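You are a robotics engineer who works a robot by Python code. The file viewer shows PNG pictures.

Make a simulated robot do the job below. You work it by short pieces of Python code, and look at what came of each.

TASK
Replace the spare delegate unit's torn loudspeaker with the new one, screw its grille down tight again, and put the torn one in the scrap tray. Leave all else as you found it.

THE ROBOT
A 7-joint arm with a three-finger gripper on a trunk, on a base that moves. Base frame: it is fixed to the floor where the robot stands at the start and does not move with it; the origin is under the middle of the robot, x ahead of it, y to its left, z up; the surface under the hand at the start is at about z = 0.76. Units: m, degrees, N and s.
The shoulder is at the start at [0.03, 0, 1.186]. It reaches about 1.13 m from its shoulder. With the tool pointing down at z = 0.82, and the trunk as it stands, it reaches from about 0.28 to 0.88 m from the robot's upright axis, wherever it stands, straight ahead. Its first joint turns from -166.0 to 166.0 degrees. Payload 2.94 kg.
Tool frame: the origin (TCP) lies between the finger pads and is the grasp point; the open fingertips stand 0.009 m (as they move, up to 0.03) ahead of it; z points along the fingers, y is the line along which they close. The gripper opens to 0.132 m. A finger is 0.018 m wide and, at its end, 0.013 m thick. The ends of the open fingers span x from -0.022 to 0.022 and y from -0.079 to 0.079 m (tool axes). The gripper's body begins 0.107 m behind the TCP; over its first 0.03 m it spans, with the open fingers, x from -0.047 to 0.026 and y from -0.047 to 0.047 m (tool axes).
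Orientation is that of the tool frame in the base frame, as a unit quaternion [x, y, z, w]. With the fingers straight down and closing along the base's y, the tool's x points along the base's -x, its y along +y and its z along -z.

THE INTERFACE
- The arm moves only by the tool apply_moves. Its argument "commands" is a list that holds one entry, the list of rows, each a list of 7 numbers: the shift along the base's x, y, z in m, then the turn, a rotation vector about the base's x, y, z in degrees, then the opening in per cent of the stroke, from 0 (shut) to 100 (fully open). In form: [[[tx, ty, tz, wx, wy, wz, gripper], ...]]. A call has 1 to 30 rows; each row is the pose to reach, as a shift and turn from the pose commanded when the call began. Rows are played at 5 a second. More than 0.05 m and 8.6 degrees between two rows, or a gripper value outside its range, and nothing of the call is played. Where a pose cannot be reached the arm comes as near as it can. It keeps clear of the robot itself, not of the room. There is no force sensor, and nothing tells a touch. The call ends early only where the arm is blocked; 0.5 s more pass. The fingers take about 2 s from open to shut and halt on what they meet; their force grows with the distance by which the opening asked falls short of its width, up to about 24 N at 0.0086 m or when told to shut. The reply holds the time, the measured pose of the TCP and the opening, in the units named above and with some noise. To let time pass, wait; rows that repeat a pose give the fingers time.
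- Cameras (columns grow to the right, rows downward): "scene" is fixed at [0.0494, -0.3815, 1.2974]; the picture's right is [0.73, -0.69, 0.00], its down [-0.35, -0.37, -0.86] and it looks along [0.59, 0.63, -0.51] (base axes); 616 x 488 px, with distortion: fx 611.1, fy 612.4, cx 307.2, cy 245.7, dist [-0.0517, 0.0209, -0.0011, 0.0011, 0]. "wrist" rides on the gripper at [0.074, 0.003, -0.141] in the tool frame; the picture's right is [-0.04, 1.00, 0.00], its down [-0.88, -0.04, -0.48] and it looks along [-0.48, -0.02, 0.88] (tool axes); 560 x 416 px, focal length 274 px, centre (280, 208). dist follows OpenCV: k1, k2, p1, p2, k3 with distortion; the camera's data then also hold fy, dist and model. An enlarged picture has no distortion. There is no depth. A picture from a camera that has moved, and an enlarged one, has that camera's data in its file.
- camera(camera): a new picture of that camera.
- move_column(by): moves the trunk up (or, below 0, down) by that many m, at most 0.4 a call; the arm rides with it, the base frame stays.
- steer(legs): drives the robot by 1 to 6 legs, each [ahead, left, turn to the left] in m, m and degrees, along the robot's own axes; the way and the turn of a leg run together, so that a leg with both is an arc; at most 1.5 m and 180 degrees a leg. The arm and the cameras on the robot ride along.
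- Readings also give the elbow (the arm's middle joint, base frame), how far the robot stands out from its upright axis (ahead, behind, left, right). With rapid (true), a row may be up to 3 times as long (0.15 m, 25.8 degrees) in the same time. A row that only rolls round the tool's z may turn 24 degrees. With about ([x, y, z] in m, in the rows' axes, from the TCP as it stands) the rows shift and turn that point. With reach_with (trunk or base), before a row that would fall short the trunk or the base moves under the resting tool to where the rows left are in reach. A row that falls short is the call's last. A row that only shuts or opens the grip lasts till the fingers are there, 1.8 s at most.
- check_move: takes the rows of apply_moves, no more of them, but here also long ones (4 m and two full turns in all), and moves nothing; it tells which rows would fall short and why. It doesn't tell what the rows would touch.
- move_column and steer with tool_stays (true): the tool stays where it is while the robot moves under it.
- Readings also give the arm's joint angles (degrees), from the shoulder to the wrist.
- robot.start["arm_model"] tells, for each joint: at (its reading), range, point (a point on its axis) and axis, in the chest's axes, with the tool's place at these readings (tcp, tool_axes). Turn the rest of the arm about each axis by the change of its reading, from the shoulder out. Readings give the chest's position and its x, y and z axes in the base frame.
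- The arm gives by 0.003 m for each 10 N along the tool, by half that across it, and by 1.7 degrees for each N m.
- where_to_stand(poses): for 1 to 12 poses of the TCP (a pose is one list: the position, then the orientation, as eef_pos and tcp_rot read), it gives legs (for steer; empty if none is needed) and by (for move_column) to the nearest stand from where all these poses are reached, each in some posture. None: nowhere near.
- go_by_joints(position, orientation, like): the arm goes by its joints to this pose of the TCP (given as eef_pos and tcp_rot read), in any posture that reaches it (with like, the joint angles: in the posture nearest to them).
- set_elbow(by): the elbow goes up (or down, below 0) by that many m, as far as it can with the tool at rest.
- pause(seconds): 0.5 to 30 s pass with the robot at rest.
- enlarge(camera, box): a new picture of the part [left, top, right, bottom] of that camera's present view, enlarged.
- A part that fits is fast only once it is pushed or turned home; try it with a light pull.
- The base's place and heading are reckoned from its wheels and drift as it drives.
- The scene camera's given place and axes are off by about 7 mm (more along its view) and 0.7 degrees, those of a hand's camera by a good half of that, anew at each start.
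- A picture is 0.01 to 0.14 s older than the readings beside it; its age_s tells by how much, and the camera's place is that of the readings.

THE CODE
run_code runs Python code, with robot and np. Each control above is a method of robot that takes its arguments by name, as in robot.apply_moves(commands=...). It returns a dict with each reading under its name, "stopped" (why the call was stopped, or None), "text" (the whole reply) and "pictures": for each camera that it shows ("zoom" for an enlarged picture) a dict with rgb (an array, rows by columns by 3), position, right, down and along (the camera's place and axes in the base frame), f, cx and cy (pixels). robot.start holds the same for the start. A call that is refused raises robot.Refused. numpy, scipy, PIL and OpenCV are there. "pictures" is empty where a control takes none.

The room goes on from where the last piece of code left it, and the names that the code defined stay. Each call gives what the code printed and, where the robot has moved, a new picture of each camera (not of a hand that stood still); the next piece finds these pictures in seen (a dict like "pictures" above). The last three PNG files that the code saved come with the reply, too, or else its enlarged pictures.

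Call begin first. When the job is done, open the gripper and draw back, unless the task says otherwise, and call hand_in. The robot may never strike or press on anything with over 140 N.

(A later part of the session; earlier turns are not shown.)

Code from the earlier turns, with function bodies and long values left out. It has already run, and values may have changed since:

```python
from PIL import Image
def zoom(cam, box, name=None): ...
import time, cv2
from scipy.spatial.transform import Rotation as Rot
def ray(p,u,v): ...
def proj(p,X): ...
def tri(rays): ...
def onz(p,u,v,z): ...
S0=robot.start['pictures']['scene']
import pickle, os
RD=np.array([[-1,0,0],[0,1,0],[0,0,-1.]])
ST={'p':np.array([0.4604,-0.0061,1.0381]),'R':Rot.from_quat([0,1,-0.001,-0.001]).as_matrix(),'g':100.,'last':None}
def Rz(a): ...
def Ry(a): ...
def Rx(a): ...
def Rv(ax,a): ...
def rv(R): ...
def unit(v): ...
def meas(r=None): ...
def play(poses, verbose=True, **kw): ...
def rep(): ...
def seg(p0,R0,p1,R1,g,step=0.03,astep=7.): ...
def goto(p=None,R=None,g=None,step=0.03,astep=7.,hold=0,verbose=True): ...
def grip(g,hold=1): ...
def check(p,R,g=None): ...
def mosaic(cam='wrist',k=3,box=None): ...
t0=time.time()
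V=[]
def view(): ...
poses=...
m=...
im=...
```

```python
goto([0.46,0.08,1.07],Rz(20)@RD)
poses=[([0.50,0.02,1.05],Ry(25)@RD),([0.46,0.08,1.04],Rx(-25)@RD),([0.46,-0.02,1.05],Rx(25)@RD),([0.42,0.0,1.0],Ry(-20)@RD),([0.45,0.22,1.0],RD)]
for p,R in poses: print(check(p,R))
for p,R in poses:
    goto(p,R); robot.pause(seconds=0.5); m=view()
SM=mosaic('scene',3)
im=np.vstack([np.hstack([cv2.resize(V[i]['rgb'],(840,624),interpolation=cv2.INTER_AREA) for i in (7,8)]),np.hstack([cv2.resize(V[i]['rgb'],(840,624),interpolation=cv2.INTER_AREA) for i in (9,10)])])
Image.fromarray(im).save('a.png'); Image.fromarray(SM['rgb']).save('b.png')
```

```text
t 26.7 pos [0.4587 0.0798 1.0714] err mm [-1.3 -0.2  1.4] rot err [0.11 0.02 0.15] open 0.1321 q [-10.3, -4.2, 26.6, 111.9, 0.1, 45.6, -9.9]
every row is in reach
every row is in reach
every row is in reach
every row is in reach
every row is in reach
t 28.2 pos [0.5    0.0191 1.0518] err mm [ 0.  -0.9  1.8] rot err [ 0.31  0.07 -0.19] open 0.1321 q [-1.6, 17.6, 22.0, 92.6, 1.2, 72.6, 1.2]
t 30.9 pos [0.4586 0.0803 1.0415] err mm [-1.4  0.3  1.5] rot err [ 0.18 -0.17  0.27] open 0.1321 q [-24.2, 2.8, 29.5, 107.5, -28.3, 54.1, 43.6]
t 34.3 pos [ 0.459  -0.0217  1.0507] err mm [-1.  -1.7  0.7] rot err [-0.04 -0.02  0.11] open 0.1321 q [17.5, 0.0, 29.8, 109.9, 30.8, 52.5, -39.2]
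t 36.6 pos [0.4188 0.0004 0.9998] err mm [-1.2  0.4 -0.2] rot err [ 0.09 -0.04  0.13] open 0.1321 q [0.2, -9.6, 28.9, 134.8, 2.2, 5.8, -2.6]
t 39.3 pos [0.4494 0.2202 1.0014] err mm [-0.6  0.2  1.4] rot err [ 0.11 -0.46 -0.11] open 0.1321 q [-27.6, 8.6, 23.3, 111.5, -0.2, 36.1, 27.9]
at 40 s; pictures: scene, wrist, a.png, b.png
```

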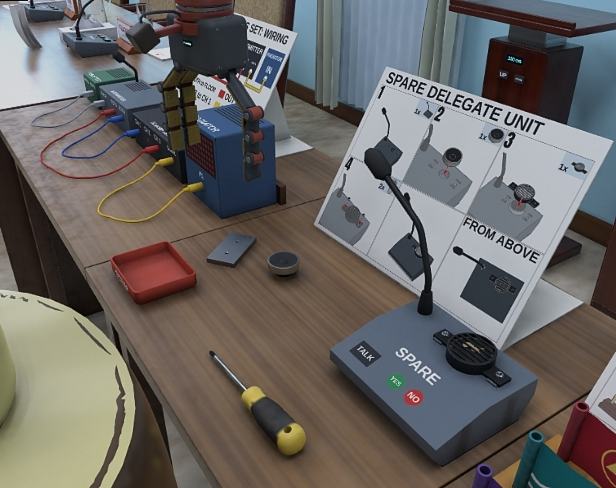

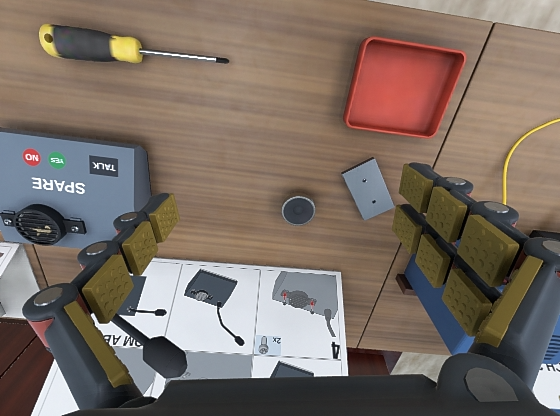

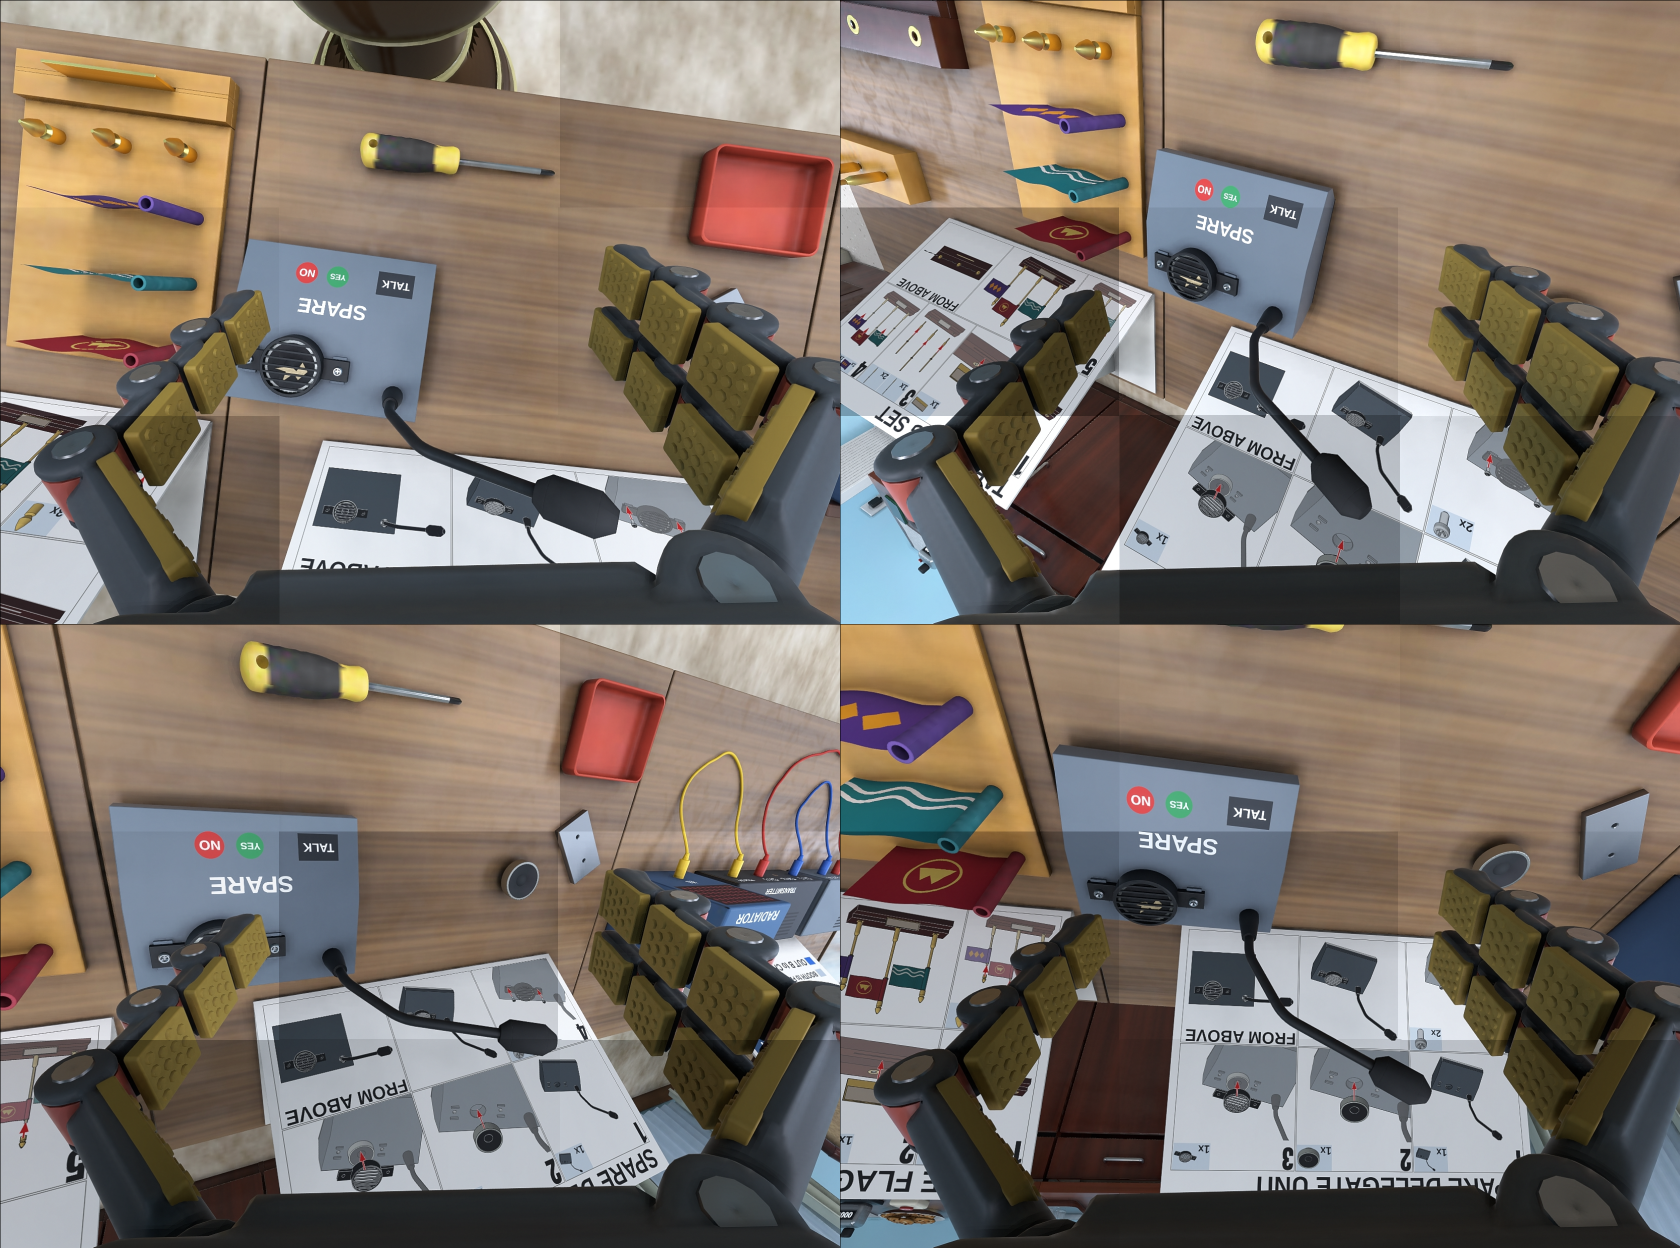

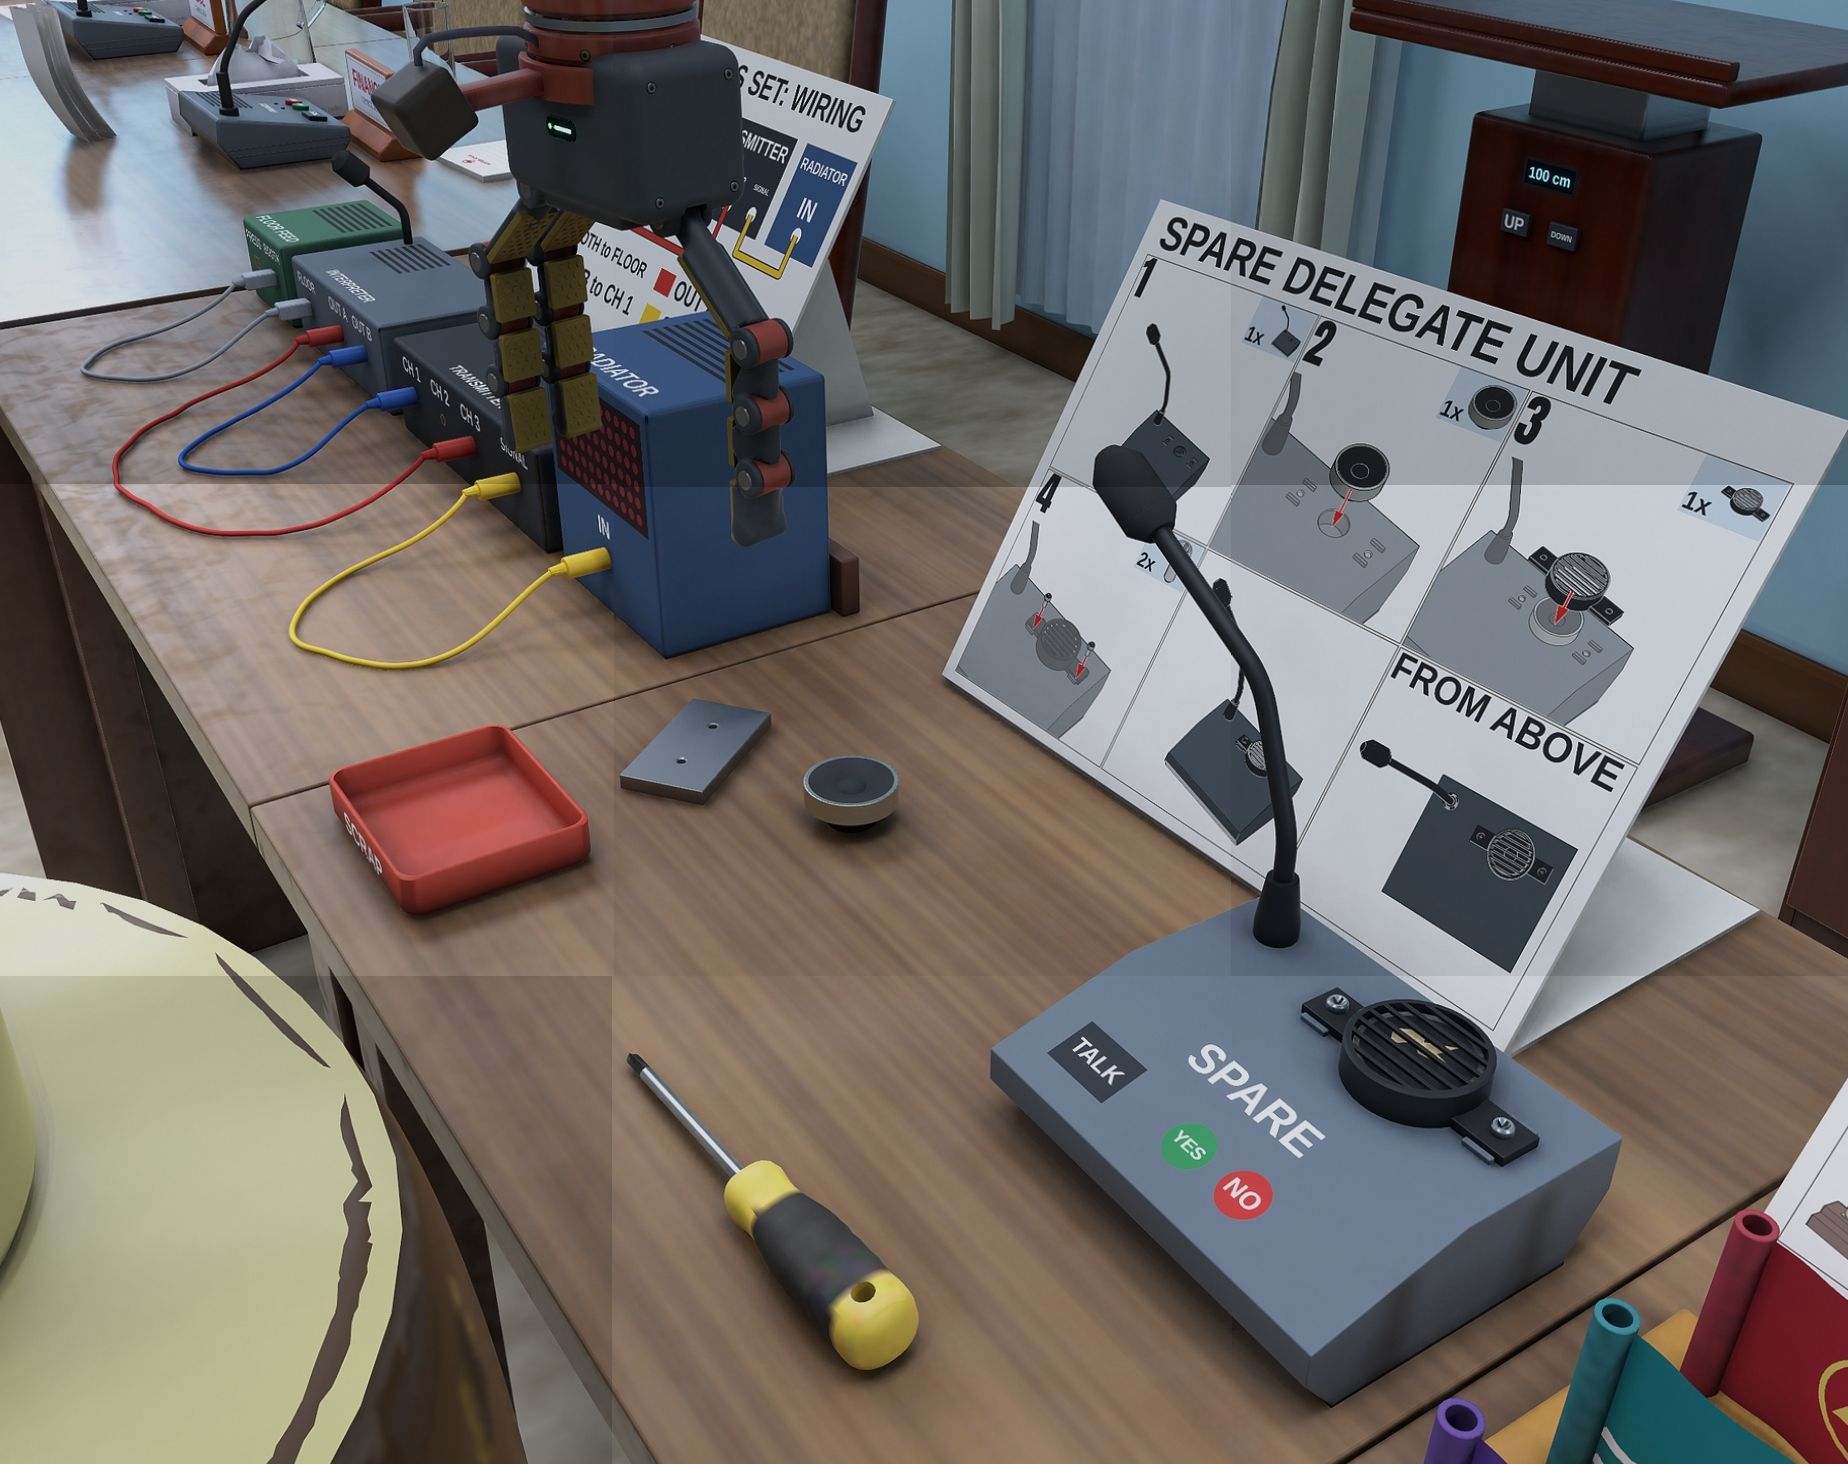

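```python
def camR(p): 
    M=np.array([p['right'],p['down'],p['along']],float).T
    U,_,Vt=np.linalg.svd(M); return U@Vt
# nominal camera in tool
Rs=[v['R'].T@camR(v) for v in V]; ts=[v['R'].T@(v['position']-v['tcp']) for v in V]
Rtc=Rot.from_matrix(np.array(Rs)).mean().as_matrix(); ttc=np.mean(ts,0)
print(Rtc,ttc,np.std(ts,0)); print(np.round([rv(r@Rtc.T) for r in Rs],2))
# gripper mask
mask=np.full((1248,1680),255,np.uint8)
cv2.fillPoly(mask,[np.array([[0,1248],[55,900],[220,740],[330,630],[470,560],[535,570],[555,670],[490,760],[410,900],[340,1000],[430,1160],[490,1120],[1290,1100],[1400,1030],[1300,890],[1160,700],[1190,480],[1290,480],[1440,540],[1570,630],[1680,700],[1680,1248]])],0)
sift=cv2.SIFT_create(6000,contrastThreshold=0.02)
ALL=V+[SM]; F=[]
for i,v in enumerate(ALL):
    g=cv2.cvtColor(v['rgb'],cv2.COLOR_RGB2GRAY)
    k,d=sift.detectAndCompute(g,mask if i<len(V) else None)
    F.append((np.array([q.pt for q in k])+0.5-0.25,d))
print([len(f[0]) for f in F])
def dirs(v,uv): 
    d=np.c_[(uv[:,0]-v['cx'])/v['f'],(uv[:,1]-v['cy'])/v['f'],np.ones(len(uv))]@camR(v).T
    return d/np.linalg.norm(d,axis=1)[:,None]
bf=cv2.BFMatcher(); M={}
for i in range(len(ALL)):
    for j in range(i+1,len(ALL)):
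        mm=[a for a,b in bf.knnMatch(F[i][1],F[j][1],k=2) if a.distance<0.72*b.distance]
        if not mm: continue
        a=np.array([m.queryIdx for m in mm]); b=np.array([m.trainIdx for m in mm])
        d1=dirs(ALL[i],F[i][0][a]); d2=dirs(ALL[j],F[j][0][b]); bl=ALL[j]['position']-ALL[i]['position']
        n=np.cross(d1,d2); nn=np.linalg.norm(n,axis=1); dist=np.abs(n@bl)/nn
        s=np.einsum('ij,ij->i',np.cross(bl,d2),n)/nn**2; X=ALL[i]['position']+d1*s[:,None]
        ok=(dist<0.014)&(s>0.1)&(X[:,2]>0.72)&(X[:,2]<1.1)&(s<0.9)&(nn>0.05)
        if ok.sum()>=8:
            _,inl=cv2.findFundamentalMat(F[i][0][a[ok]],F[j][0][b[ok]],cv2.FM_RANSAC,1.5,0.999)
            if inl is not None: M[i,j]=np.c_[a[ok],b[ok]][inl.ravel()>0]
print({k:len(v) for k,v in M.items()})
```

```text
[[-0.0424 -0.8787 -0.4755]
 [ 0.9991 -0.0372 -0.0204]
 [ 0.0002 -0.4759  0.8795]] [ 0.0742  0.0039 -0.1412] [0.0009 0.0009 0.0009]
[[-0.04 -0.03  0.05]
 [-0.07 -0.05  0.01]
 [-0.21  0.   -0.09]
 [-0.12 -0.12 -0.14]
 [-0.05 -0.06 -0.35]
 [ 0.2   0.14  0.25]
 [ 0.14 -0.17  0.1 ]
 [ 0.19 -0.03 -0.04]
 [ 0.01  0.19  0.06]
 [-0.17 -0.03  0.12]
 [ 0.12  0.1  -0.02]
 [ 0.01  0.05  0.05]]
[1826, 1761, 2256, 1887, 1510, 2606, 1495, 1662, 2733, 2225, 2275, 1211, 4366]
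{(0, 1): 290, (0, 2): 246, (0, 3): 181, (0, 4): 81, (0, 5): 244, (0, 6): 57, (0, 7): 138, (0, 8): 256, (0, 9): 230, (0, 10): 243, (0, 11): 111, (0, 12): 156, (1, 2): 267, (1, 3): 157, (1, 4): 79, (1, 5): 221, (1, 6): 98, (1, 7): 114, (1, 8): 259, (1, 9): 229, (1, 10): 210, (1, 11): 165, (1, 12): 148, (2, 3): 250, (2, 4): 110, (2, 5): 208, (2, 6): 57, (2, 7): 136, (2, 8): 138, (2, 9): 178, (2, 10): 188, (2, 11): 122, (2, 12): 122, (3, 4): 158, (3, 5): 161, (3, 6): 62, (3, 7): 150, (3, 8): 190, (3, 9): 102, (3, 10): 115, (3, 11): 72, (3, 12): 110, (4, 5): 98, (4, 6): 55, (4, 7): 129, (4, 8): 77, (4, 9): 68, (4, 10): 68, (4, 11): 50, (4, 12): 77, (5, 6): 57, (5, 7): 137, (5, 8): 276, (5, 9): 207, (5, 10): 230, (5, 11): 96, (5, 12): 187, (6, 8): 48, (6, 9): 58, (6, 10): 40, (6, 11): 93, (6, 12): 46, (7, 8): 118, (7, 9): 107, (7, 10): 89, (7, 11): 91, (7, 12): 83, (8, 9): 182, (8, 10): 246, (8, 11): 167, (8, 12): 159, (9, 10): 215, (9, 11): 109, (9, 12): 211, (10, 11): 154, (10, 12): 214, (11, 12): 52}
at 40 s; pictures: none, as the robot has not moved
```

```python
par={}
def find(x):
    while par.setdefault(x,x)!=x: par[x]=par[par[x]]; x=par[x]
    return x
for (i,j),m in M.items():
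    for a,b in m:
        ka=(i,)+tuple(np.round(F[i][0][a],1)); kb=(j,)+tuple(np.round(F[j][0][b],1))
        par[find(ka)]=find(kb)
T={}
for k in list(par): T.setdefault(find(k),[]).append(k)
tracks=[t for t in T.values() if len(t)>=3 and len(set(x[0] for x in t))==len(t)]
print(len(tracks), sum(map(len,tracks)))
nv=len(V)
from scipy.sparse import lil_matrix
def runBA(tracks,x0=None,sp=0.0005,sr=0.1):
    ci=np.array([o[0] for t in tracks for o in t]); pi=np.array([n for n,t in enumerate(tracks) for o in t]); uv=np.array([o[1:] for t in tracks for o in t])
    R0=np.array([camR(v) for v in ALL]); P0=np.array([v['position'] for v in ALL]); ff=np.array([v['f'] for v in ALL]); cc=np.array([[v['cx'],v['cy']] for v in ALL])
    nc=6+6*len(ALL)
    def cams(x):
        he=x[:6]; d=x[6:nc].reshape(-1,6)
        R=Rot.from_rotvec(d[:,3:]*np.pi/180).as_matrix()@R0; P=P0+d[:,:3]*1e-3
        P[:nv]+=R[:nv]@(he[:3]*1e-3); R[:nv]=R[:nv]@Rot.from_rotvec(he[3:]*np.pi/180).as_matrix()
        return R,P
    xc=np.zeros(nc) if x0 is None else x0[:nc]
    R,P=cams(xc); X0=[]
    for t in tracks:
        X0.append(tri([(P[o[0]],unit(R[o[0]]@np.array([(o[1]-cc[o[0],0])/ff[o[0]],(o[2]-cc[o[0],1])/ff[o[0]],1]))) for o in t])[0])
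    w=np.tile([1e-3/sp]*3+[1/sr]*3,(len(ALL),1)); w[nv:]=[1/15]*3+[1/2]*3
    x=np.r_[xc,np.array(X0).ravel()*1e3]
    def rp(x):
        R,P=cams(x); X=x[nc:].reshape(-1,3)*1e-3
        c=np.einsum('nji,nj->ni',R[ci],X[pi]-P[ci]); return c[:,:2]/c[:,2:]*ff[ci,None]+cc[ci]-uv
    # Gauss-Newton with Schur
    for it in range(15):
        r=rp(x); e=np.linalg.norm(r,axis=1); s=max(0.6,6*0.6**it); ww=1/(1+(e/s)**2)/0.5**2
        Jc=np.zeros((len(ci),2,nc)); Jp=np.zeros((len(ci),2,3))
        for k in range(6):
            y=x.copy(); y[k]+=1e-4; Jc[:,:,k]=(rp(y)-r)/1e-4
            y=x.copy(); y[6+k:nc:6]+=1e-4; Jc[np.arange(len(ci)),:,6+6*ci+k]=(rp(y)-r)/1e-4
        for k in range(3):
            y=x.copy(); y[nc+k::3]+=1e-4; Jp[:,:,k]=(rp(y)-r)/1e-4
        A=np.einsum('nik,n,nil->kl',Jc,ww,Jc,optimize=True); ga=np.einsum('nik,n,ni->k',Jc,ww,r)
        pw=np.r_[np.full(6,1e-3),w.ravel()**2]; A+=np.diag(pw); ga+=pw*x[:nc]
        B=np.zeros((len(tracks),nc,3)); C=np.zeros((len(tracks),3,3))+1e-6*np.eye(3); gp=np.zeros((len(tracks),3))
        np.add.at(B,pi,np.einsum('nik,n,nil->nkl',Jc,ww,Jp)); np.add.at(C,pi,np.einsum('nik,n,nil->nkl',Jp,ww,Jp)); np.add.at(gp,pi,np.einsum('nik,n,ni->nk',Jp,ww,r))
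        Ci=np.linalg.inv(C); BC=B@Ci
        S=A-np.einsum('nkj,nlj->kl',BC,B,optimize=True); dc=-np.linalg.solve(S,ga-np.einsum('nkj,nj->k',BC,gp))
        dp=-np.einsum('nij,nj->ni',Ci,gp+np.einsum('nkj,k->nj',B,dc)); x[:nc]+=dc; x[nc:]+=dp.ravel()
    e=np.linalg.norm(rp(x),axis=1)
    return x,cams(x),e,pi,np.sqrt(np.diag(np.linalg.inv(S))),nc
x,(RB,PB),e,pi,sd,nc=runBA(tracks)
print('he',x[:6],'sd',sd[:6]); print(x[6:nc].reshape(-1,6).round(2)); print(np.percentile(e,[50,75,90,99]))
```

```text
631 3285
he [-4.2761 -1.4225 -0.7549  0.1155  0.1548 -0.0942] sd [0.2299 0.3569 0.7785 0.0382 0.0495 0.0724]
[[-0.42  0.08  0.58 -0.04  0.04  0.04]
 [-1.17 -0.36  0.3  -0.09  0.05 -0.02]
 [ 0.03  0.3  -0.15 -0.04  0.06  0.03]
 [-0.09  0.11  0.12  0.04 -0.02  0.05]
 [-0.51  0.28 -0.21  0.07 -0.01 -0.09]
 [ 0.2   0.25 -0.26  0.07 -0.01  0.04]
 [ 0.08 -0.74  1.04  0.02  0.04 -0.02]
 [ 0.82  0.2  -0.8   0.05  0.01 -0.07]
 [ 0.21 -0.38 -0.24 -0.05 -0.    0.03]
 [ 0.15  0.53  0.78  0.03 -0.06 -0.03]
 [ 0.01 -0.44 -0.46  0.08 -0.07  0.01]
 [ 0.7   0.18 -0.69  0.01  0.04  0.01]
 [-7.25  4.95 -0.44 -0.15 -0.09  0.04]]
[0.2035 0.3631 0.7881 4.3042]
at 40 s; pictures: none, as the robot has not moved
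```

```python
HE=x[:6].copy(); SCP=PB[-1].copy(); SCR=RB[-1].copy()
def setpose(p,R,P):
    q=dict(p); q['position']=P; q['right'],q['down'],q['along']=R[:,0],R[:,1],R[:,2]; return q
def fixw(p):
    R=camR(p); return setpose(p,R@Rot.from_rotvec(np.radians(HE[3:])).as_matrix(),np.array(p['position'])+R@(HE[:3]*1e-3))
def fixs(p): return setpose(p,SCR,SCP)
B=[setpose(v,RB[i],PB[i]) for i,v in enumerate(ALL)]
XP=x[nc:].reshape(-1,3)*1e-3
pickle.dump(dict(HE=HE,SCP=SCP,SCR=SCR,Rtc=Rtc,ttc=ttc),open('cal.pk','wb'))
def ortho(p,c,half,res,z=None,ax=None):
    # top view: image up = +x, image left = +y  (or ax=(right,down))
    r,d=ax if ax is not None else (np.array([0,-1.,0]),np.array([-1.,0,0]))
    hw,hh=(half,half) if np.isscalar(half) else half
    a=np.arange(-hw,hw-1e-9,res)+res/2; b=np.arange(-hh,hh-1e-9,res)+res/2
    A,Bb=np.meshgrid(a,b); X=np.array(c)+A[...,None]*r+Bb[...,None]*d
    uv=(proj(p,X.reshape(-1,3))-0.5).reshape(A.shape+(2,)).astype(np.float32)
    return cv2.remap(p['rgb'],uv[...,0],uv[...,1],cv2.INTER_CUBIC)
def grid(ims,n):
    ims=list(ims)
    while len(ims)%n: ims.append(np.zeros_like(ims[0]))
    return np.vstack([np.hstack(ims[i:i+n]) for i in range(0,len(ims),n)])
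def save(im,n='a.png'): Image.fromarray(np.ascontiguousarray(im)).save(n)
def T2(d): return tri([ray(B[i],*uv) for i,uv in d.items()])
P={'sL':{0:(728.5,612),12:(1338,1002),2:(499*1.5,521*1.5),5:(395*2,(910-624)*2),3:(543*2,292*2),7:(338*2,371*2)},
'sR':{0:(547,591),12:(1502,1127),1:(230*1.5,392*1.5),5:(330*2,(856-624)*2),3:(528*2,362*2),4:((1488-840)*2,216*2)},
'FL':{0:(928,383),12:(991,1046),1:(473*1.5,260*1.5)},'FR':{0:(506,324),12:(1309,1356),1:(193*1.5,221*1.5)},
'FRb':{12:(1330,1404),10:((1060-840)*2,(745-624)*2)},
'BR':{12:(1621,1137),2:(421*1.5,591*1.5),5:(290*2,(867-624)*2)},'BL':{0:(877,692),2:(602*1.5,506*1.5),7:(416*2,420*2)},
'kinkR':{12:(1473,1239),0:(499,495)},
'tip':{0:(1226,136),12:(627,1055),1:(651*1.5,100*1.5),2:(543*1.5,123*1.5)},
'neck':{0:(997,109),12:(737,1169),1:(498*1.5,87*1.5),2:(428*1.5,212*1.5)},
'h1':{0:(1519,485),12:(682,761),2:(897*1.5,123*1.5)},'h2':{0:(1529,547),12:(713,726),2:(944*1.5,146*1.5)},
'spk':{12:(851,780),1:(743.5*1.5,378.5*1.5),2:(808*1.5,267.5*1.5)},
'mic':{0:(1178,937),12:(1133,490),2:(765*1.5,596*1.5)},'micbend':{0:(915,808),12:(1255,670),2:(610*1.5,583*1.5)},'micb':{0:(836,655),12:(1276,930)},
'cardTL':{12:(1161,200),10:((1560-840)*2,(1200-624)*2)},'cardBR':{0:(702,701),12:(1508,1047)},'cardBL':{12:(943,677),2:(968*1.5,329*1.5)},
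'flagred':{0:(320,607),12:(1756,1226)},'flagteal':{0:(293,458),12:(1617,1315)},'flagpur':{0:(258,274),12:(1461,1419)},
'seam':{12:(253,805),11:(494*3,22*3)},'seam2':{2:(147*1.5,272*1.5),7:(267*2,59*2)}}
G={}
for k,d in P.items():
    G[k],e_=T2(d); print(k,G[k],e_)
h=np.histogram(XP[:,2],bins=np.arange(0.75,0.83,0.002)); print(list(zip(h[1].round(3),h[0])))
```

```text
sL [ 0.5659 -0.068   0.825 ] [0.0004, 0.0002, 0.0007, 0.0004, 0.0002, 0.0008]
sR [ 0.5508 -0.1532  0.8245] [0.0004, 0.0002, 0.0003, 0.0006, 0.0002, 0.0007]
FL [0.4676 0.032  0.7961] [0.0017, 0.0008, 0.0015]
FR [ 0.4336 -0.1558  0.7965] [0.0002, 0.0003, 0.0001]
FRb [ 0.4401 -0.1615  0.7702] [0.0017, 0.0017]
BR [ 0.581  -0.1836  0.821 ] [0.0014, 0.0032, 0.0029]
BL [0.6167 0.004  0.8206] [0.0008, 0.0007, 0.0009]
kinkR [ 0.5068 -0.1709  0.8114] [0.0002, 0.0002]
tip [0.3734 0.1606 0.7667] [0.0002, 0.0005, 0.0003, 0.0004]
neck [0.36  0.061 0.778] [0.0015, 0.0032, 0.0027, 0.0008]
h1 [0.5363 0.3389 0.7696] [0.0001, 0.0003, 0.0004]
h2 [0.5712 0.3562 0.7702] [0.0004, 0.0003, 0.0006]
spk [0.5733 0.2404 0.7862] [0.0007, 0.0007, 0.0006]
mic [0.6185 0.1005 0.9806] [0.0006, 0.0004, 0.0002]
micbend [0.6    0.0146 0.9306] [0.0004, 0.0021, 0.0024]
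micb [ 0.5947 -0.0166  0.8188] [0.0006, 0.0006]
cardTL [0.9339 0.3599 1.0087] [0.0079, 0.0079]
cardBR [ 0.6549 -0.1007  0.7688] [0.0018, 0.0018]
cardBL [0.7147 0.3162 0.7648] [0.0006, 0.0006]
flagred [ 0.5439 -0.2475  0.8488] [0.0002, 0.0002]
flagteal [ 0.4755 -0.2351  0.849 ] [0.0002, 0.0002]
flagpur [ 0.406  -0.2234  0.8489] [0.0001, 0.0001]
seam [0.3474 0.4677 0.7634] [0.0004, 0.0004]
seam2 [ 0.2392 -0.1408  0.7583] [0.0008, 0.0008]
[(np.float64(0.75), np.int64(0)), (np.float64(0.752), np.int64(0)), (np.float64(0.754), np.int64(0)), (np.float64(0.756), np.int64(2)), (np.float64(0.758), np.int64(1)), (np.float64(0.76), np.int64(6)), (np.float64(0.762), np.int64(3)), (np.float64(0.764), np.int64(2)), (np.float64(0.766), np.int64(4)), (np.float64(0.768), np.int64(5)), (np.float64(0.77), np.int64(9)), (np.float64(0.772), np.int64(5)), (np.float64(0.774), np.int64(3)), (np.float64(0.776), np.int64(3)), (np.float64(0.778), np.int64(4)), (np.float64(0.78), np.int64(2)), (np.float64(0.782), np.int64(3)), (np.float64(0.784), np.int64(4)), (np.float64(0.786), np.int64(6)), (np.float64(0.788), np.int64(7)), (np.float64(0.79), np.int64(7)), (np.float64(0.792), np.int64(3)), (np.float64(0.794), np.int64(6)), (np.float64(0.796), np.int64(3)), (np.float64(0.798), np.int64(2)), (np.float64(0.8), np.int64(9)), (np.float64(0.802), np.int64(24)), (np.float64(0.804), np.int64(53)), (np.float64(0.806), np.int64(6)), (np.float64(0.808), np.int64(7)), (np.float64(0.81), np.int64(16)), (np.float64(0.812), np.int64(38)), (np.float64(0.814), np.int64(20)), (np.float64(0.816), np.int64(8)), (np.float64(0.818), np.int64(14)), (np.float64(0.82), np.int64(10)), (np.float64(0.822), np.int64(5)), (np.float64(0.824), np.int64(8)), (np.float64(0.826), np.int64(5))]
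at 40 s; pictures: none, as the robot has not moved
```

```python
def zs(X,half=0.05,name=None):
    """scene zoom around a 3D point"""
    c=fixs(S0); uv=proj(c,X)[0]; d=(np.array(X)-SCP)@SCR[:,2]; h=max(half/d*611,40.7); w=h*616/488
    u=min(max(uv[0],w),616-w); v=min(max(uv[1],h),488-h)
    p=fixs(zoom('scene',[int(u-w),int(v-h),int(u+w),int(v+h)],name)); return p
def wcam():
    return fixw(robot.camera(camera='wrist')['pictures']['wrist'])
def zw(X,half=0.05,name=None,c=None):
    c=c or wcam(); uv=proj(c,X)[0]; d=(np.array(X)-c['position'])@c['along']; h=min(max(half/d*274.3,34.7),207); w=h*560/416
    u=min(max(uv[0],w),560-w); v=min(max(uv[1],h),416-h)
    return fixw(zoom('wrist',[int(u-w),int(v-h),int(u+w),int(v+h)],name))
def settle(s=0.5):
    ST['last']=robot.pause(seconds=s); return meas()
goto([0.40,0.06,0.88],Rz(-43)@RD@Rz(90) if False else Rz(45)@RD)
ims=[];ims2=[];GP={}
for g in (100,40,22,0):
    grip(g); settle(1.0); p=zs(ST['p']+[0,0,0.04],0.085); w=zw(ST['p'],0.06); GP[g]=(p,w,meas(),ST['last']['opening']); ims.append(p['rgb']); ims2.append(w['rgb'])
save(grid(ims,2)); save(grid(ims2,2),'b.png')
```

```text
t 41.7 pos [0.3979 0.0599 0.8805] err mm [-2.1 -0.1  0.5] rot err [ 0.26 -0.02  0.28] open 0.1321 q [-9.0, 9.6, 35.2, 120.6, 1.0, 14.4, -37.1]
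t 42.1 pos [0.398  0.0603 0.8807] err mm [-2.   0.3  0.7] rot err [-0.04  0.11  0.03] open 0.1321 q [-9.1, 9.6, 35.1, 120.6, 0.3, 14.5, -36.2]
t 44.9 pos [0.3994 0.0605 0.8811] err mm [-0.6  0.5  1.1] rot err [ 0.19 -0.17 -0.08] open 0.0525 q [-9.0, 9.6, 35.2, 120.6, 0.6, 14.3, -36.5]
t 46.8 pos [0.3983 0.06   0.8807] err mm [-1.7  0.   0.7] rot err [ 0.15 -0.06 -0.08] open 0.0287 q [-9.1, 9.5, 35.2, 120.7, 0.4, 14.3, -36.2]
t 48.8 pos [0.3984 0.0611 0.8818] err mm [-1.6  1.1  1.8] rot err [ 0.    0.   -0.08] open 0.0 q [-9.2, 9.5, 35.1, 120.6, 0.2, 14.5, -36.0]
at 50 s; pictures: scene, wrist, a.png, b.png
```

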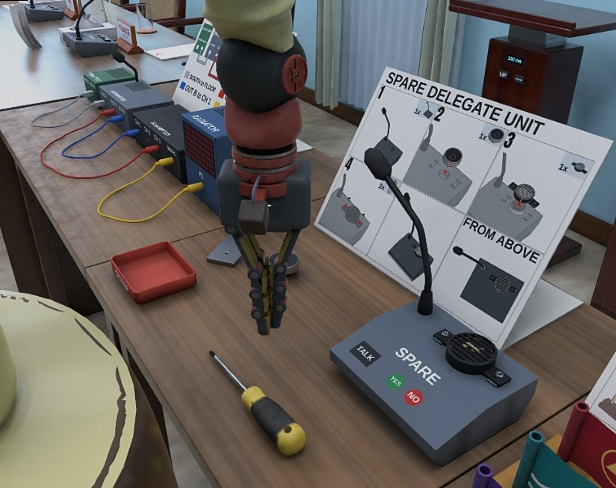

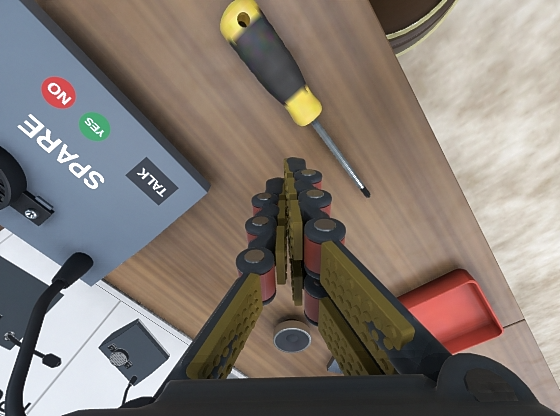

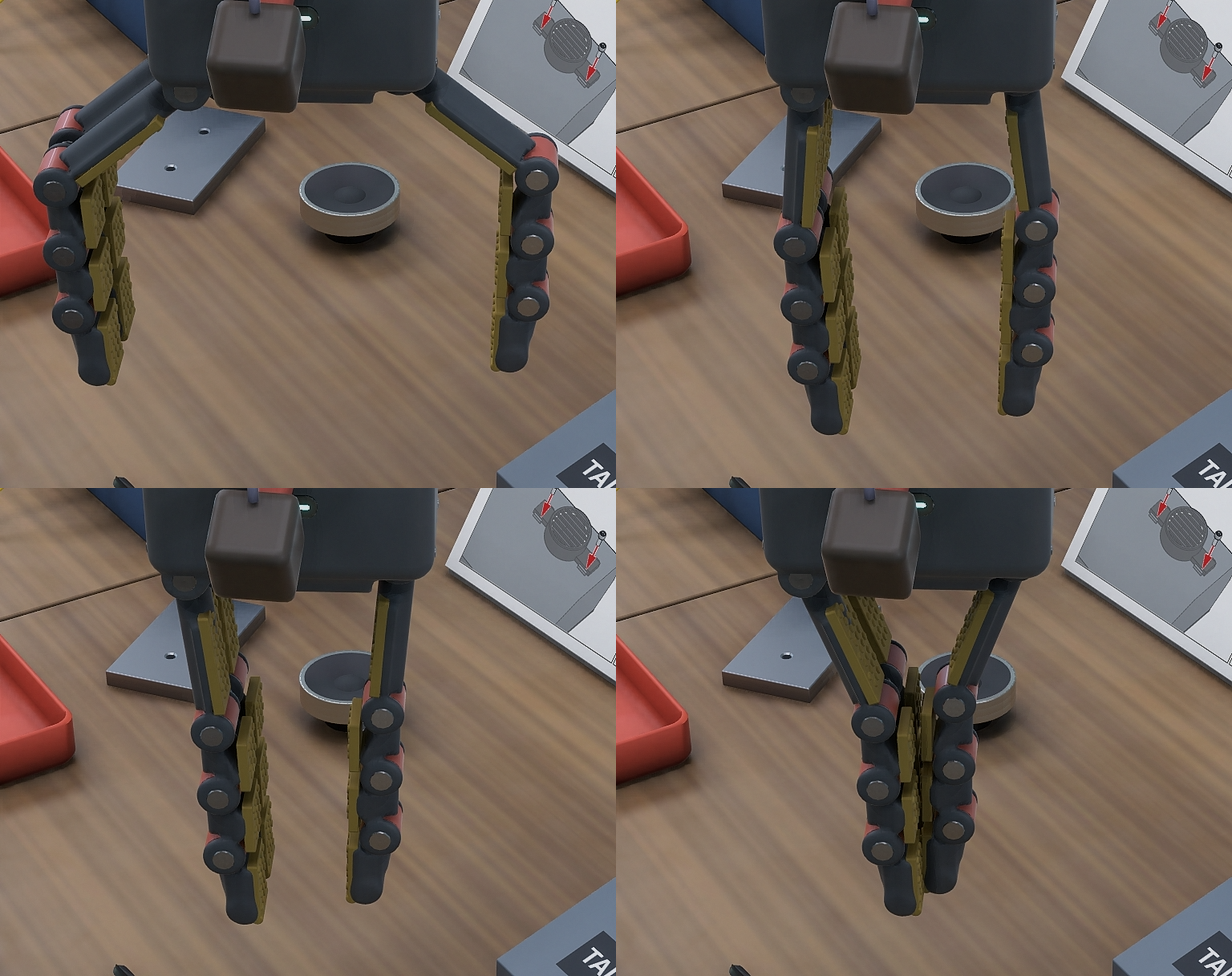

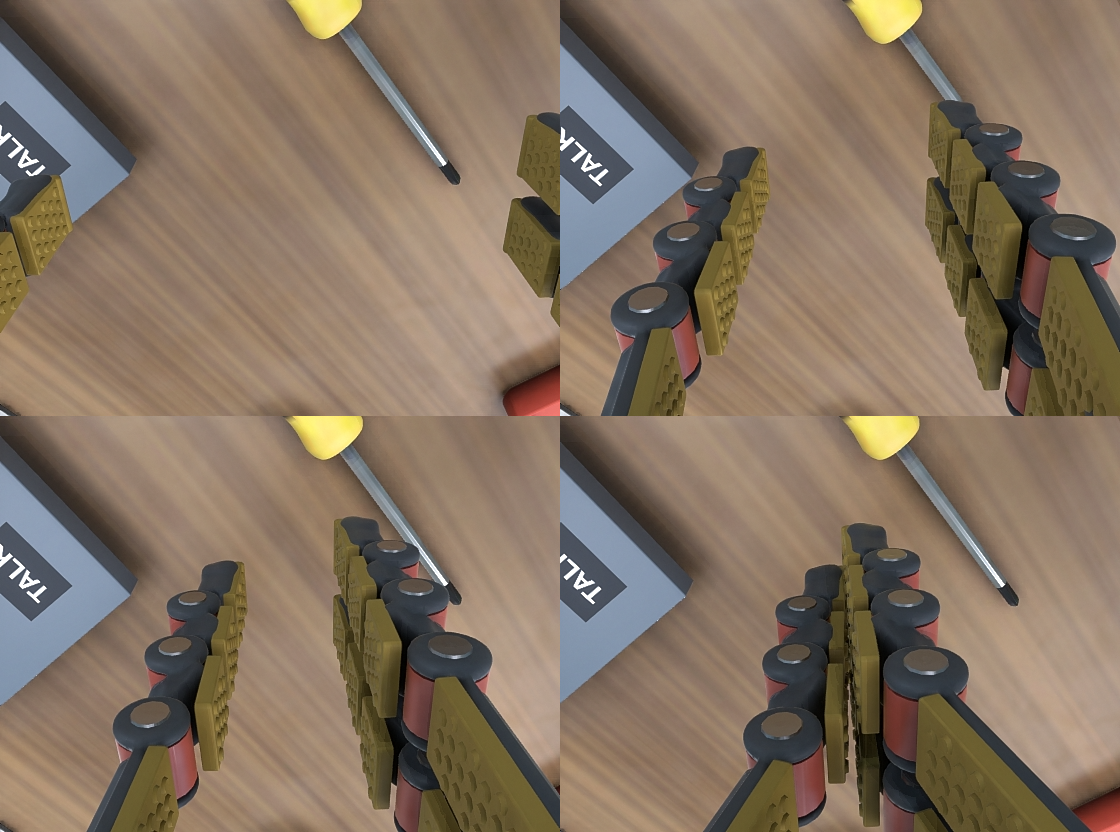

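```python
grip(100)
goto([0.37,0.06,0.88],Rz(-10)@Ry(15)@RD); settle()
m=fixw(mosaic()); SD1=m
save(ortho(m,[0.36,0.06,0.776],(0.125,0.035),0.0002),'a.png')
goto([0.45,-0.09,0.95],Rz(-10)@Ry(10)@RD,g=75)
goto([0.545,-0.108,0.90]); settle()
gc=(G['sL']+G['sR'])/2
C1=[zw(X,0.022) for X in (G['sR'],gc,G['sL'])]+[zw(gc,0.055)]
save(grid([c['rgb'] for c in C1],2),'b.png')
```

```text
t 52.0 pos [0.3992 0.0609 0.88  ] err mm [-0.8  0.9  0. ] rot err [-0.04  0.11 -0.08] open 0.1317 q [-9.1, 9.7, 35.1, 120.5, 0.1, 14.7, -35.8]
t 54.6 pos [0.3687 0.0598 0.8809] err mm [-1.3 -0.2  0.9] rot err [ 0.06 -0.01 -0.07] open 0.1317 q [-6.5, 14.9, 32.2, 116.6, 8.5, 30.7, 8.7]
t 57.1 pos [ 0.4489 -0.0899  0.9514] err mm [-1.1  0.1  1.4] rot err [ 0.38  0.11 -0.28] open 0.0989 q [12.2, 13.4, 26.1, 110.1, 0.0, 40.3, -2.0]
t 59.0 pos [ 0.5439 -0.1093  0.9005] err mm [-1.1 -1.3  0.5] rot err [ 0.26  0.12 -0.27] open 0.0989 q [12.0, 27.7, 24.4, 94.7, -0.1, 42.9, -1.7]
at 60 s; pictures: scene, wrist, a.png, b.png
```

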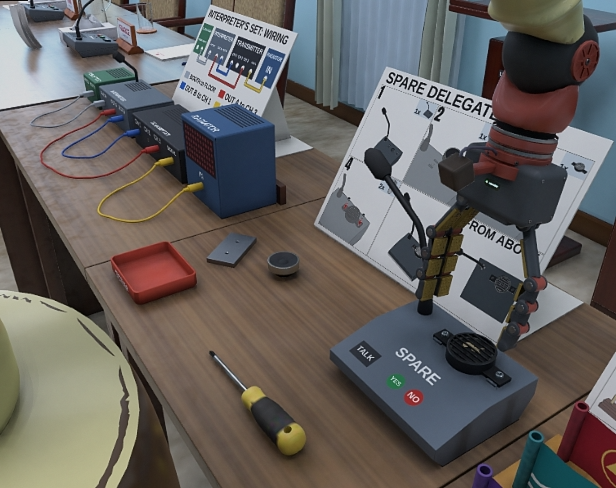

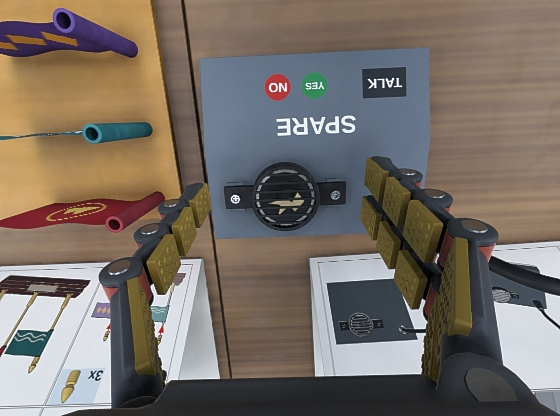

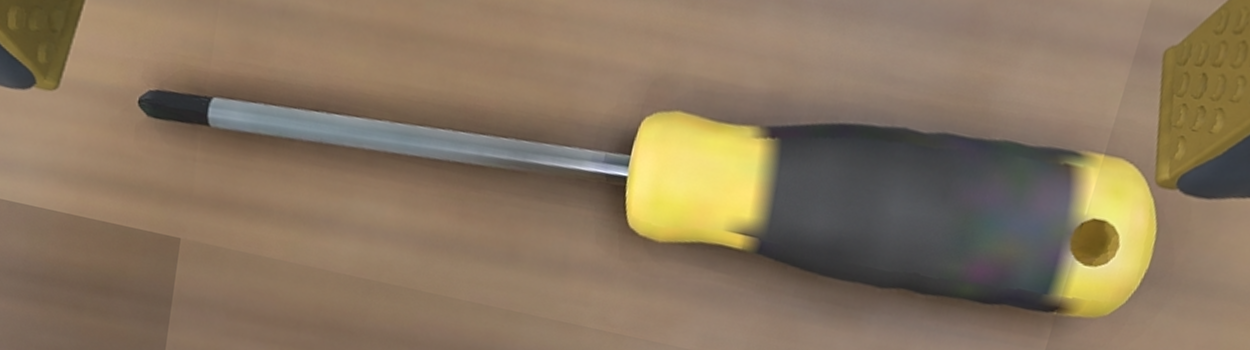

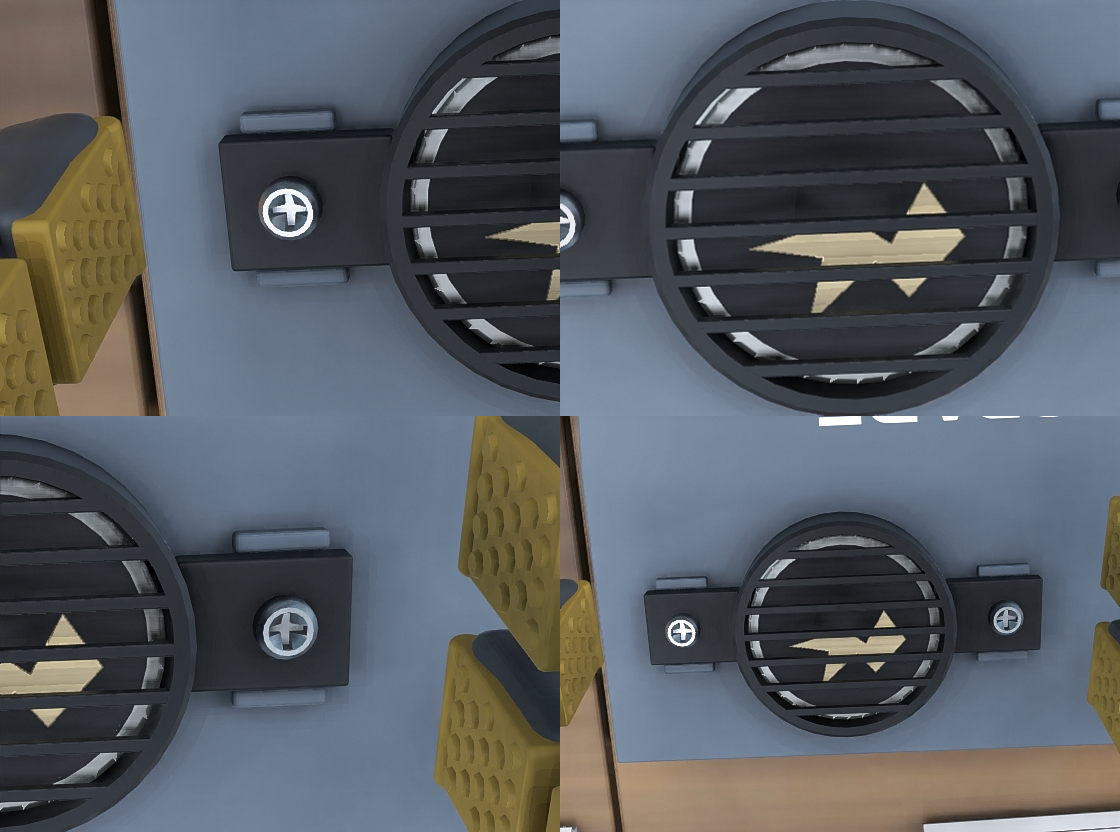

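```python
CS=[zs(X,0.02) for X in (G['sR'],G['sL'])]
goto([0.49,-0.10,0.93])
goto([0.49,-0.11,0.88],Rz(-10)@Ry(-25)@RD,g=100); settle()
C2=[zw(X,0.02) for X in (G['sR'],G['sL'])]; C2m=wcam()
goto([0.45,-0.05,0.95],Rz(-10)@RD)
print(check([0.50,0.02,0.88],Rz(-100)@Ry(-35)@RD))
save(grid([cv2.resize(c['rgb'],(560,416)) for c in C2],2),'a.png');save(grid([c['rgb'] for c in CS],2),'b.png')
```

```text
t 60.6 pos [ 0.4889 -0.0997  0.93  ] err mm [-1.1  0.3  0. ] rot err [ 0.13 -0.1  -0.27] open 0.0989 q [12.4, 19.2, 26.1, 103.5, -0.1, 41.0, -2.1]
t 62.3 pos [ 0.4899 -0.1107  0.8809] err mm [-0.1 -0.7  0.9] rot err [-0.13 -0.05 -0.02] open 0.1315 q [14.7, -23.0, 83.1, 91.9, 34.1, 3.4, -38.3]
t 64.7 pos [ 0.4509 -0.0483  0.9502] err mm [0.9 1.7 0.2] rot err [-0.11  0.01  0.13] open 0.1315 q [6.8, 20.9, 3.8, 131.2, -0.2, 23.8, 3.3]
every row is in reach
at 65 s; pictures: scene, wrist, a.png, b.png
```

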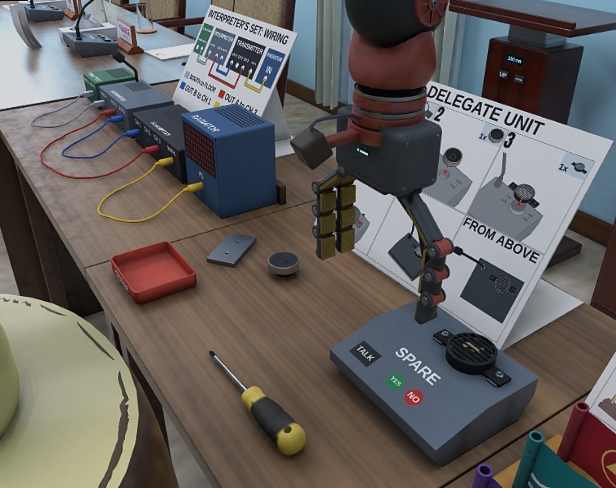

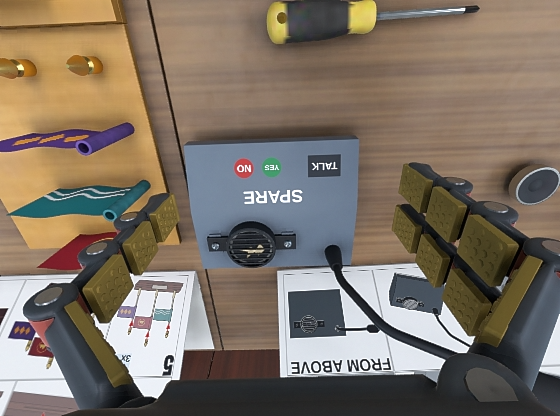

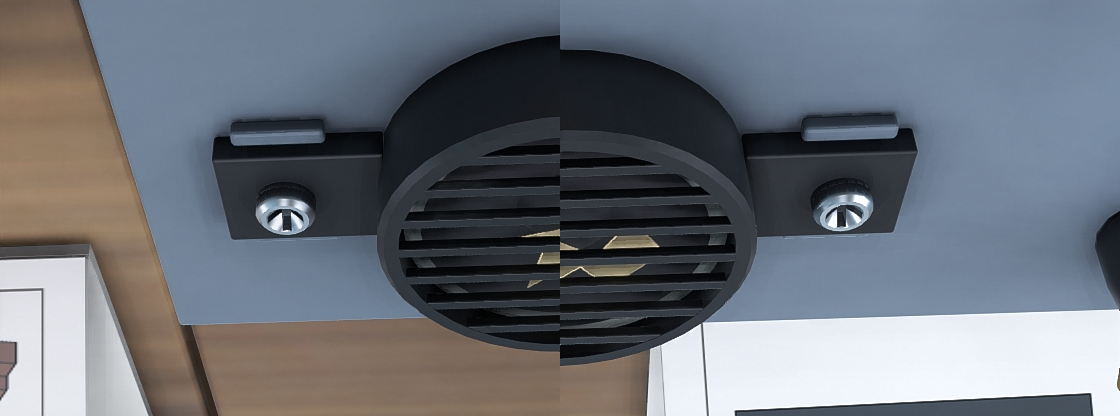

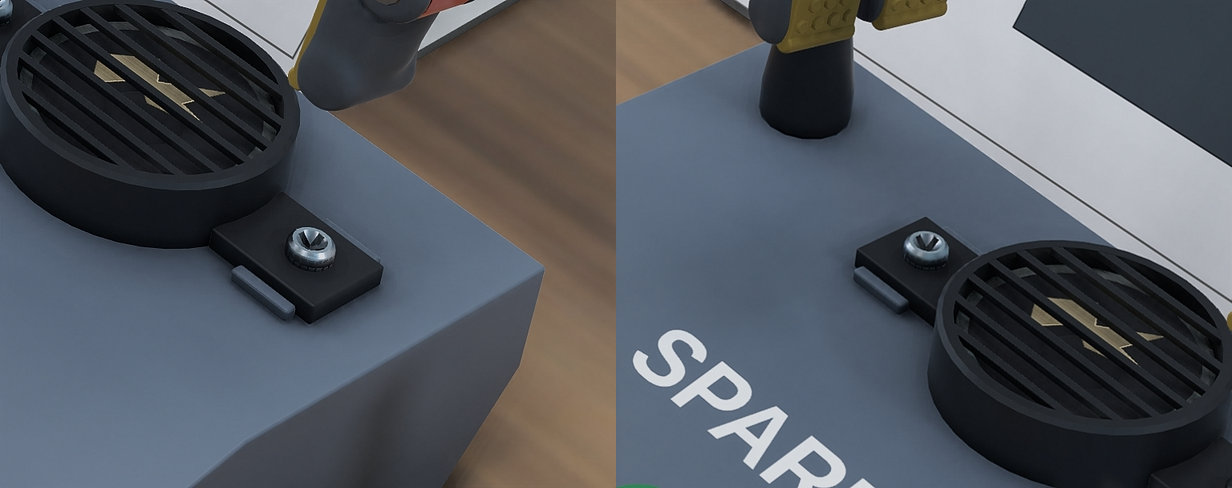

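```python
def TT(*obs): return tri([ray(p,*uv) for p,uv in obs])
Q={}
Q['R_front']=TT((C1[0],(219,143)),(C2[0],(212,161)),(CS[0],(311,304)))
Q['R_back']=TT((C1[0],(232,270)),(C2[0],(232,238)),(CS[0],(382,267)))
Q['L_front']=TT((C1[2],(352,557-416)),(C2[1],(917-560,151)),(CS[1],(856-616,251)))
Q['L_back']=TT((C1[2],(348,685-416)),(C2[1],(894-560,232)),(CS[1],(927-616,217)))
Q['sR']=TT((C1[0],(289,212)),(C2[0],(286,219.5)),(CS[0],(312,240)))
Q['sL']=TT((C1[2],(289,631.5-416)),(C2[1],(842.5-560,215.5)),(CS[1],(927-616,243)))
Q['BR']=TT((C2[0],(179,324)),(CS[0],(543,269)),(C1[3],(619-560,762-416)))
Q['guideR']=TT((C2[0],(232,134)),(CS[0],(292,313)),(C1[0],(242,124)))
Q['kink']=TT((CS[0],(246,441)),(B[0],(499,495)))
for k,v in Q.items(): print(k,*v)
pts=np.array([Q[k][0] for k in ('R_front','R_back','L_front','L_back')]); n=np.linalg.svd(pts-pts.mean(0))[2][2]; print(n, np.degrees(np.arccos(abs(n[2]))))
ey=unit(Q['sL'][0]-Q['sR'][0]); print(ey,np.degrees(np.arctan2(ey[0],ey[1])),np.linalg.norm(Q['sL'][0]-Q['sR'][0]))
```

```text
R_front [ 0.5396 -0.1604  0.822 ] [0.0004, 0.0004, 0.0]
R_back [ 0.5589 -0.164   0.8216] [0.0003, 0.0002, 0.0001]
L_front [ 0.5587 -0.0563  0.8212] [0.0002, 0.0004, 0.0004]
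L_back [ 0.5779 -0.0598  0.8215] [0.0003, 0.0002, 0.0003]
sR [ 0.5512 -0.1525  0.8256] [0.0005, 0.0003, 0.0003]
sL [ 0.5664 -0.0678  0.8256] [0.0004, 0.0004, 0.0002]
BR [ 0.5869 -0.1831  0.8164] [0.0006, 0.0002, 0.0007]
guideR [ 0.5385 -0.1573  0.8183] [0.0003, 0.0003, 0.0005]
kink [ 0.5054 -0.1688  0.8166] [0.0002, 0.0002]
[0.0041 0.0037 1.    ] 0.3193358807539341
[0.1764 0.9843 0.    ] 10.158120553009123 0.08605938846153163
at 65 s; pictures: none, as the robot has not moved
```

```python
sL=Q['sL'][0].copy(); sR=Q['sR'][0].copy(); YAW=-10.15
def axview(p,A,Bp,half=0.025,res=0.0002,ext=0.01):
    a=unit(Bp-A); c=(A+Bp)/2; v=unit(c-p['position']); d=unit(np.cross(v,a))
    Lh=np.round((np.linalg.norm(Bp-A)/2+ext)/res)*res
    im=ortho(p,c,(Lh,half),res,ax=(a,d))
    return im,(lambda u,w: c+a*(u*res-Lh)+d*(w*res-half))
tip=G['tip'].copy(); end=tip+0.2053*unit([-0.134,-0.991,0.065])
print(end)
sz=zs((tip+end)/2,0.08)
ims=[]
for p in (SD1,sz,B[2],B[8],B[9]):
    im,f_=axview(p,tip,end); im=im.copy(); cv2.line(im,(0,125),(im.shape[1],125),(255,0,0),1)
    for u in range(50,im.shape[1],50): cv2.line(im,(u,120),(u,130),(255,0,0),1)
    ims.append(im)
save(np.vstack(ims))
```

```text
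[ 0.346  -0.0424  0.7801]
at 65 s; pictures: a.png
```

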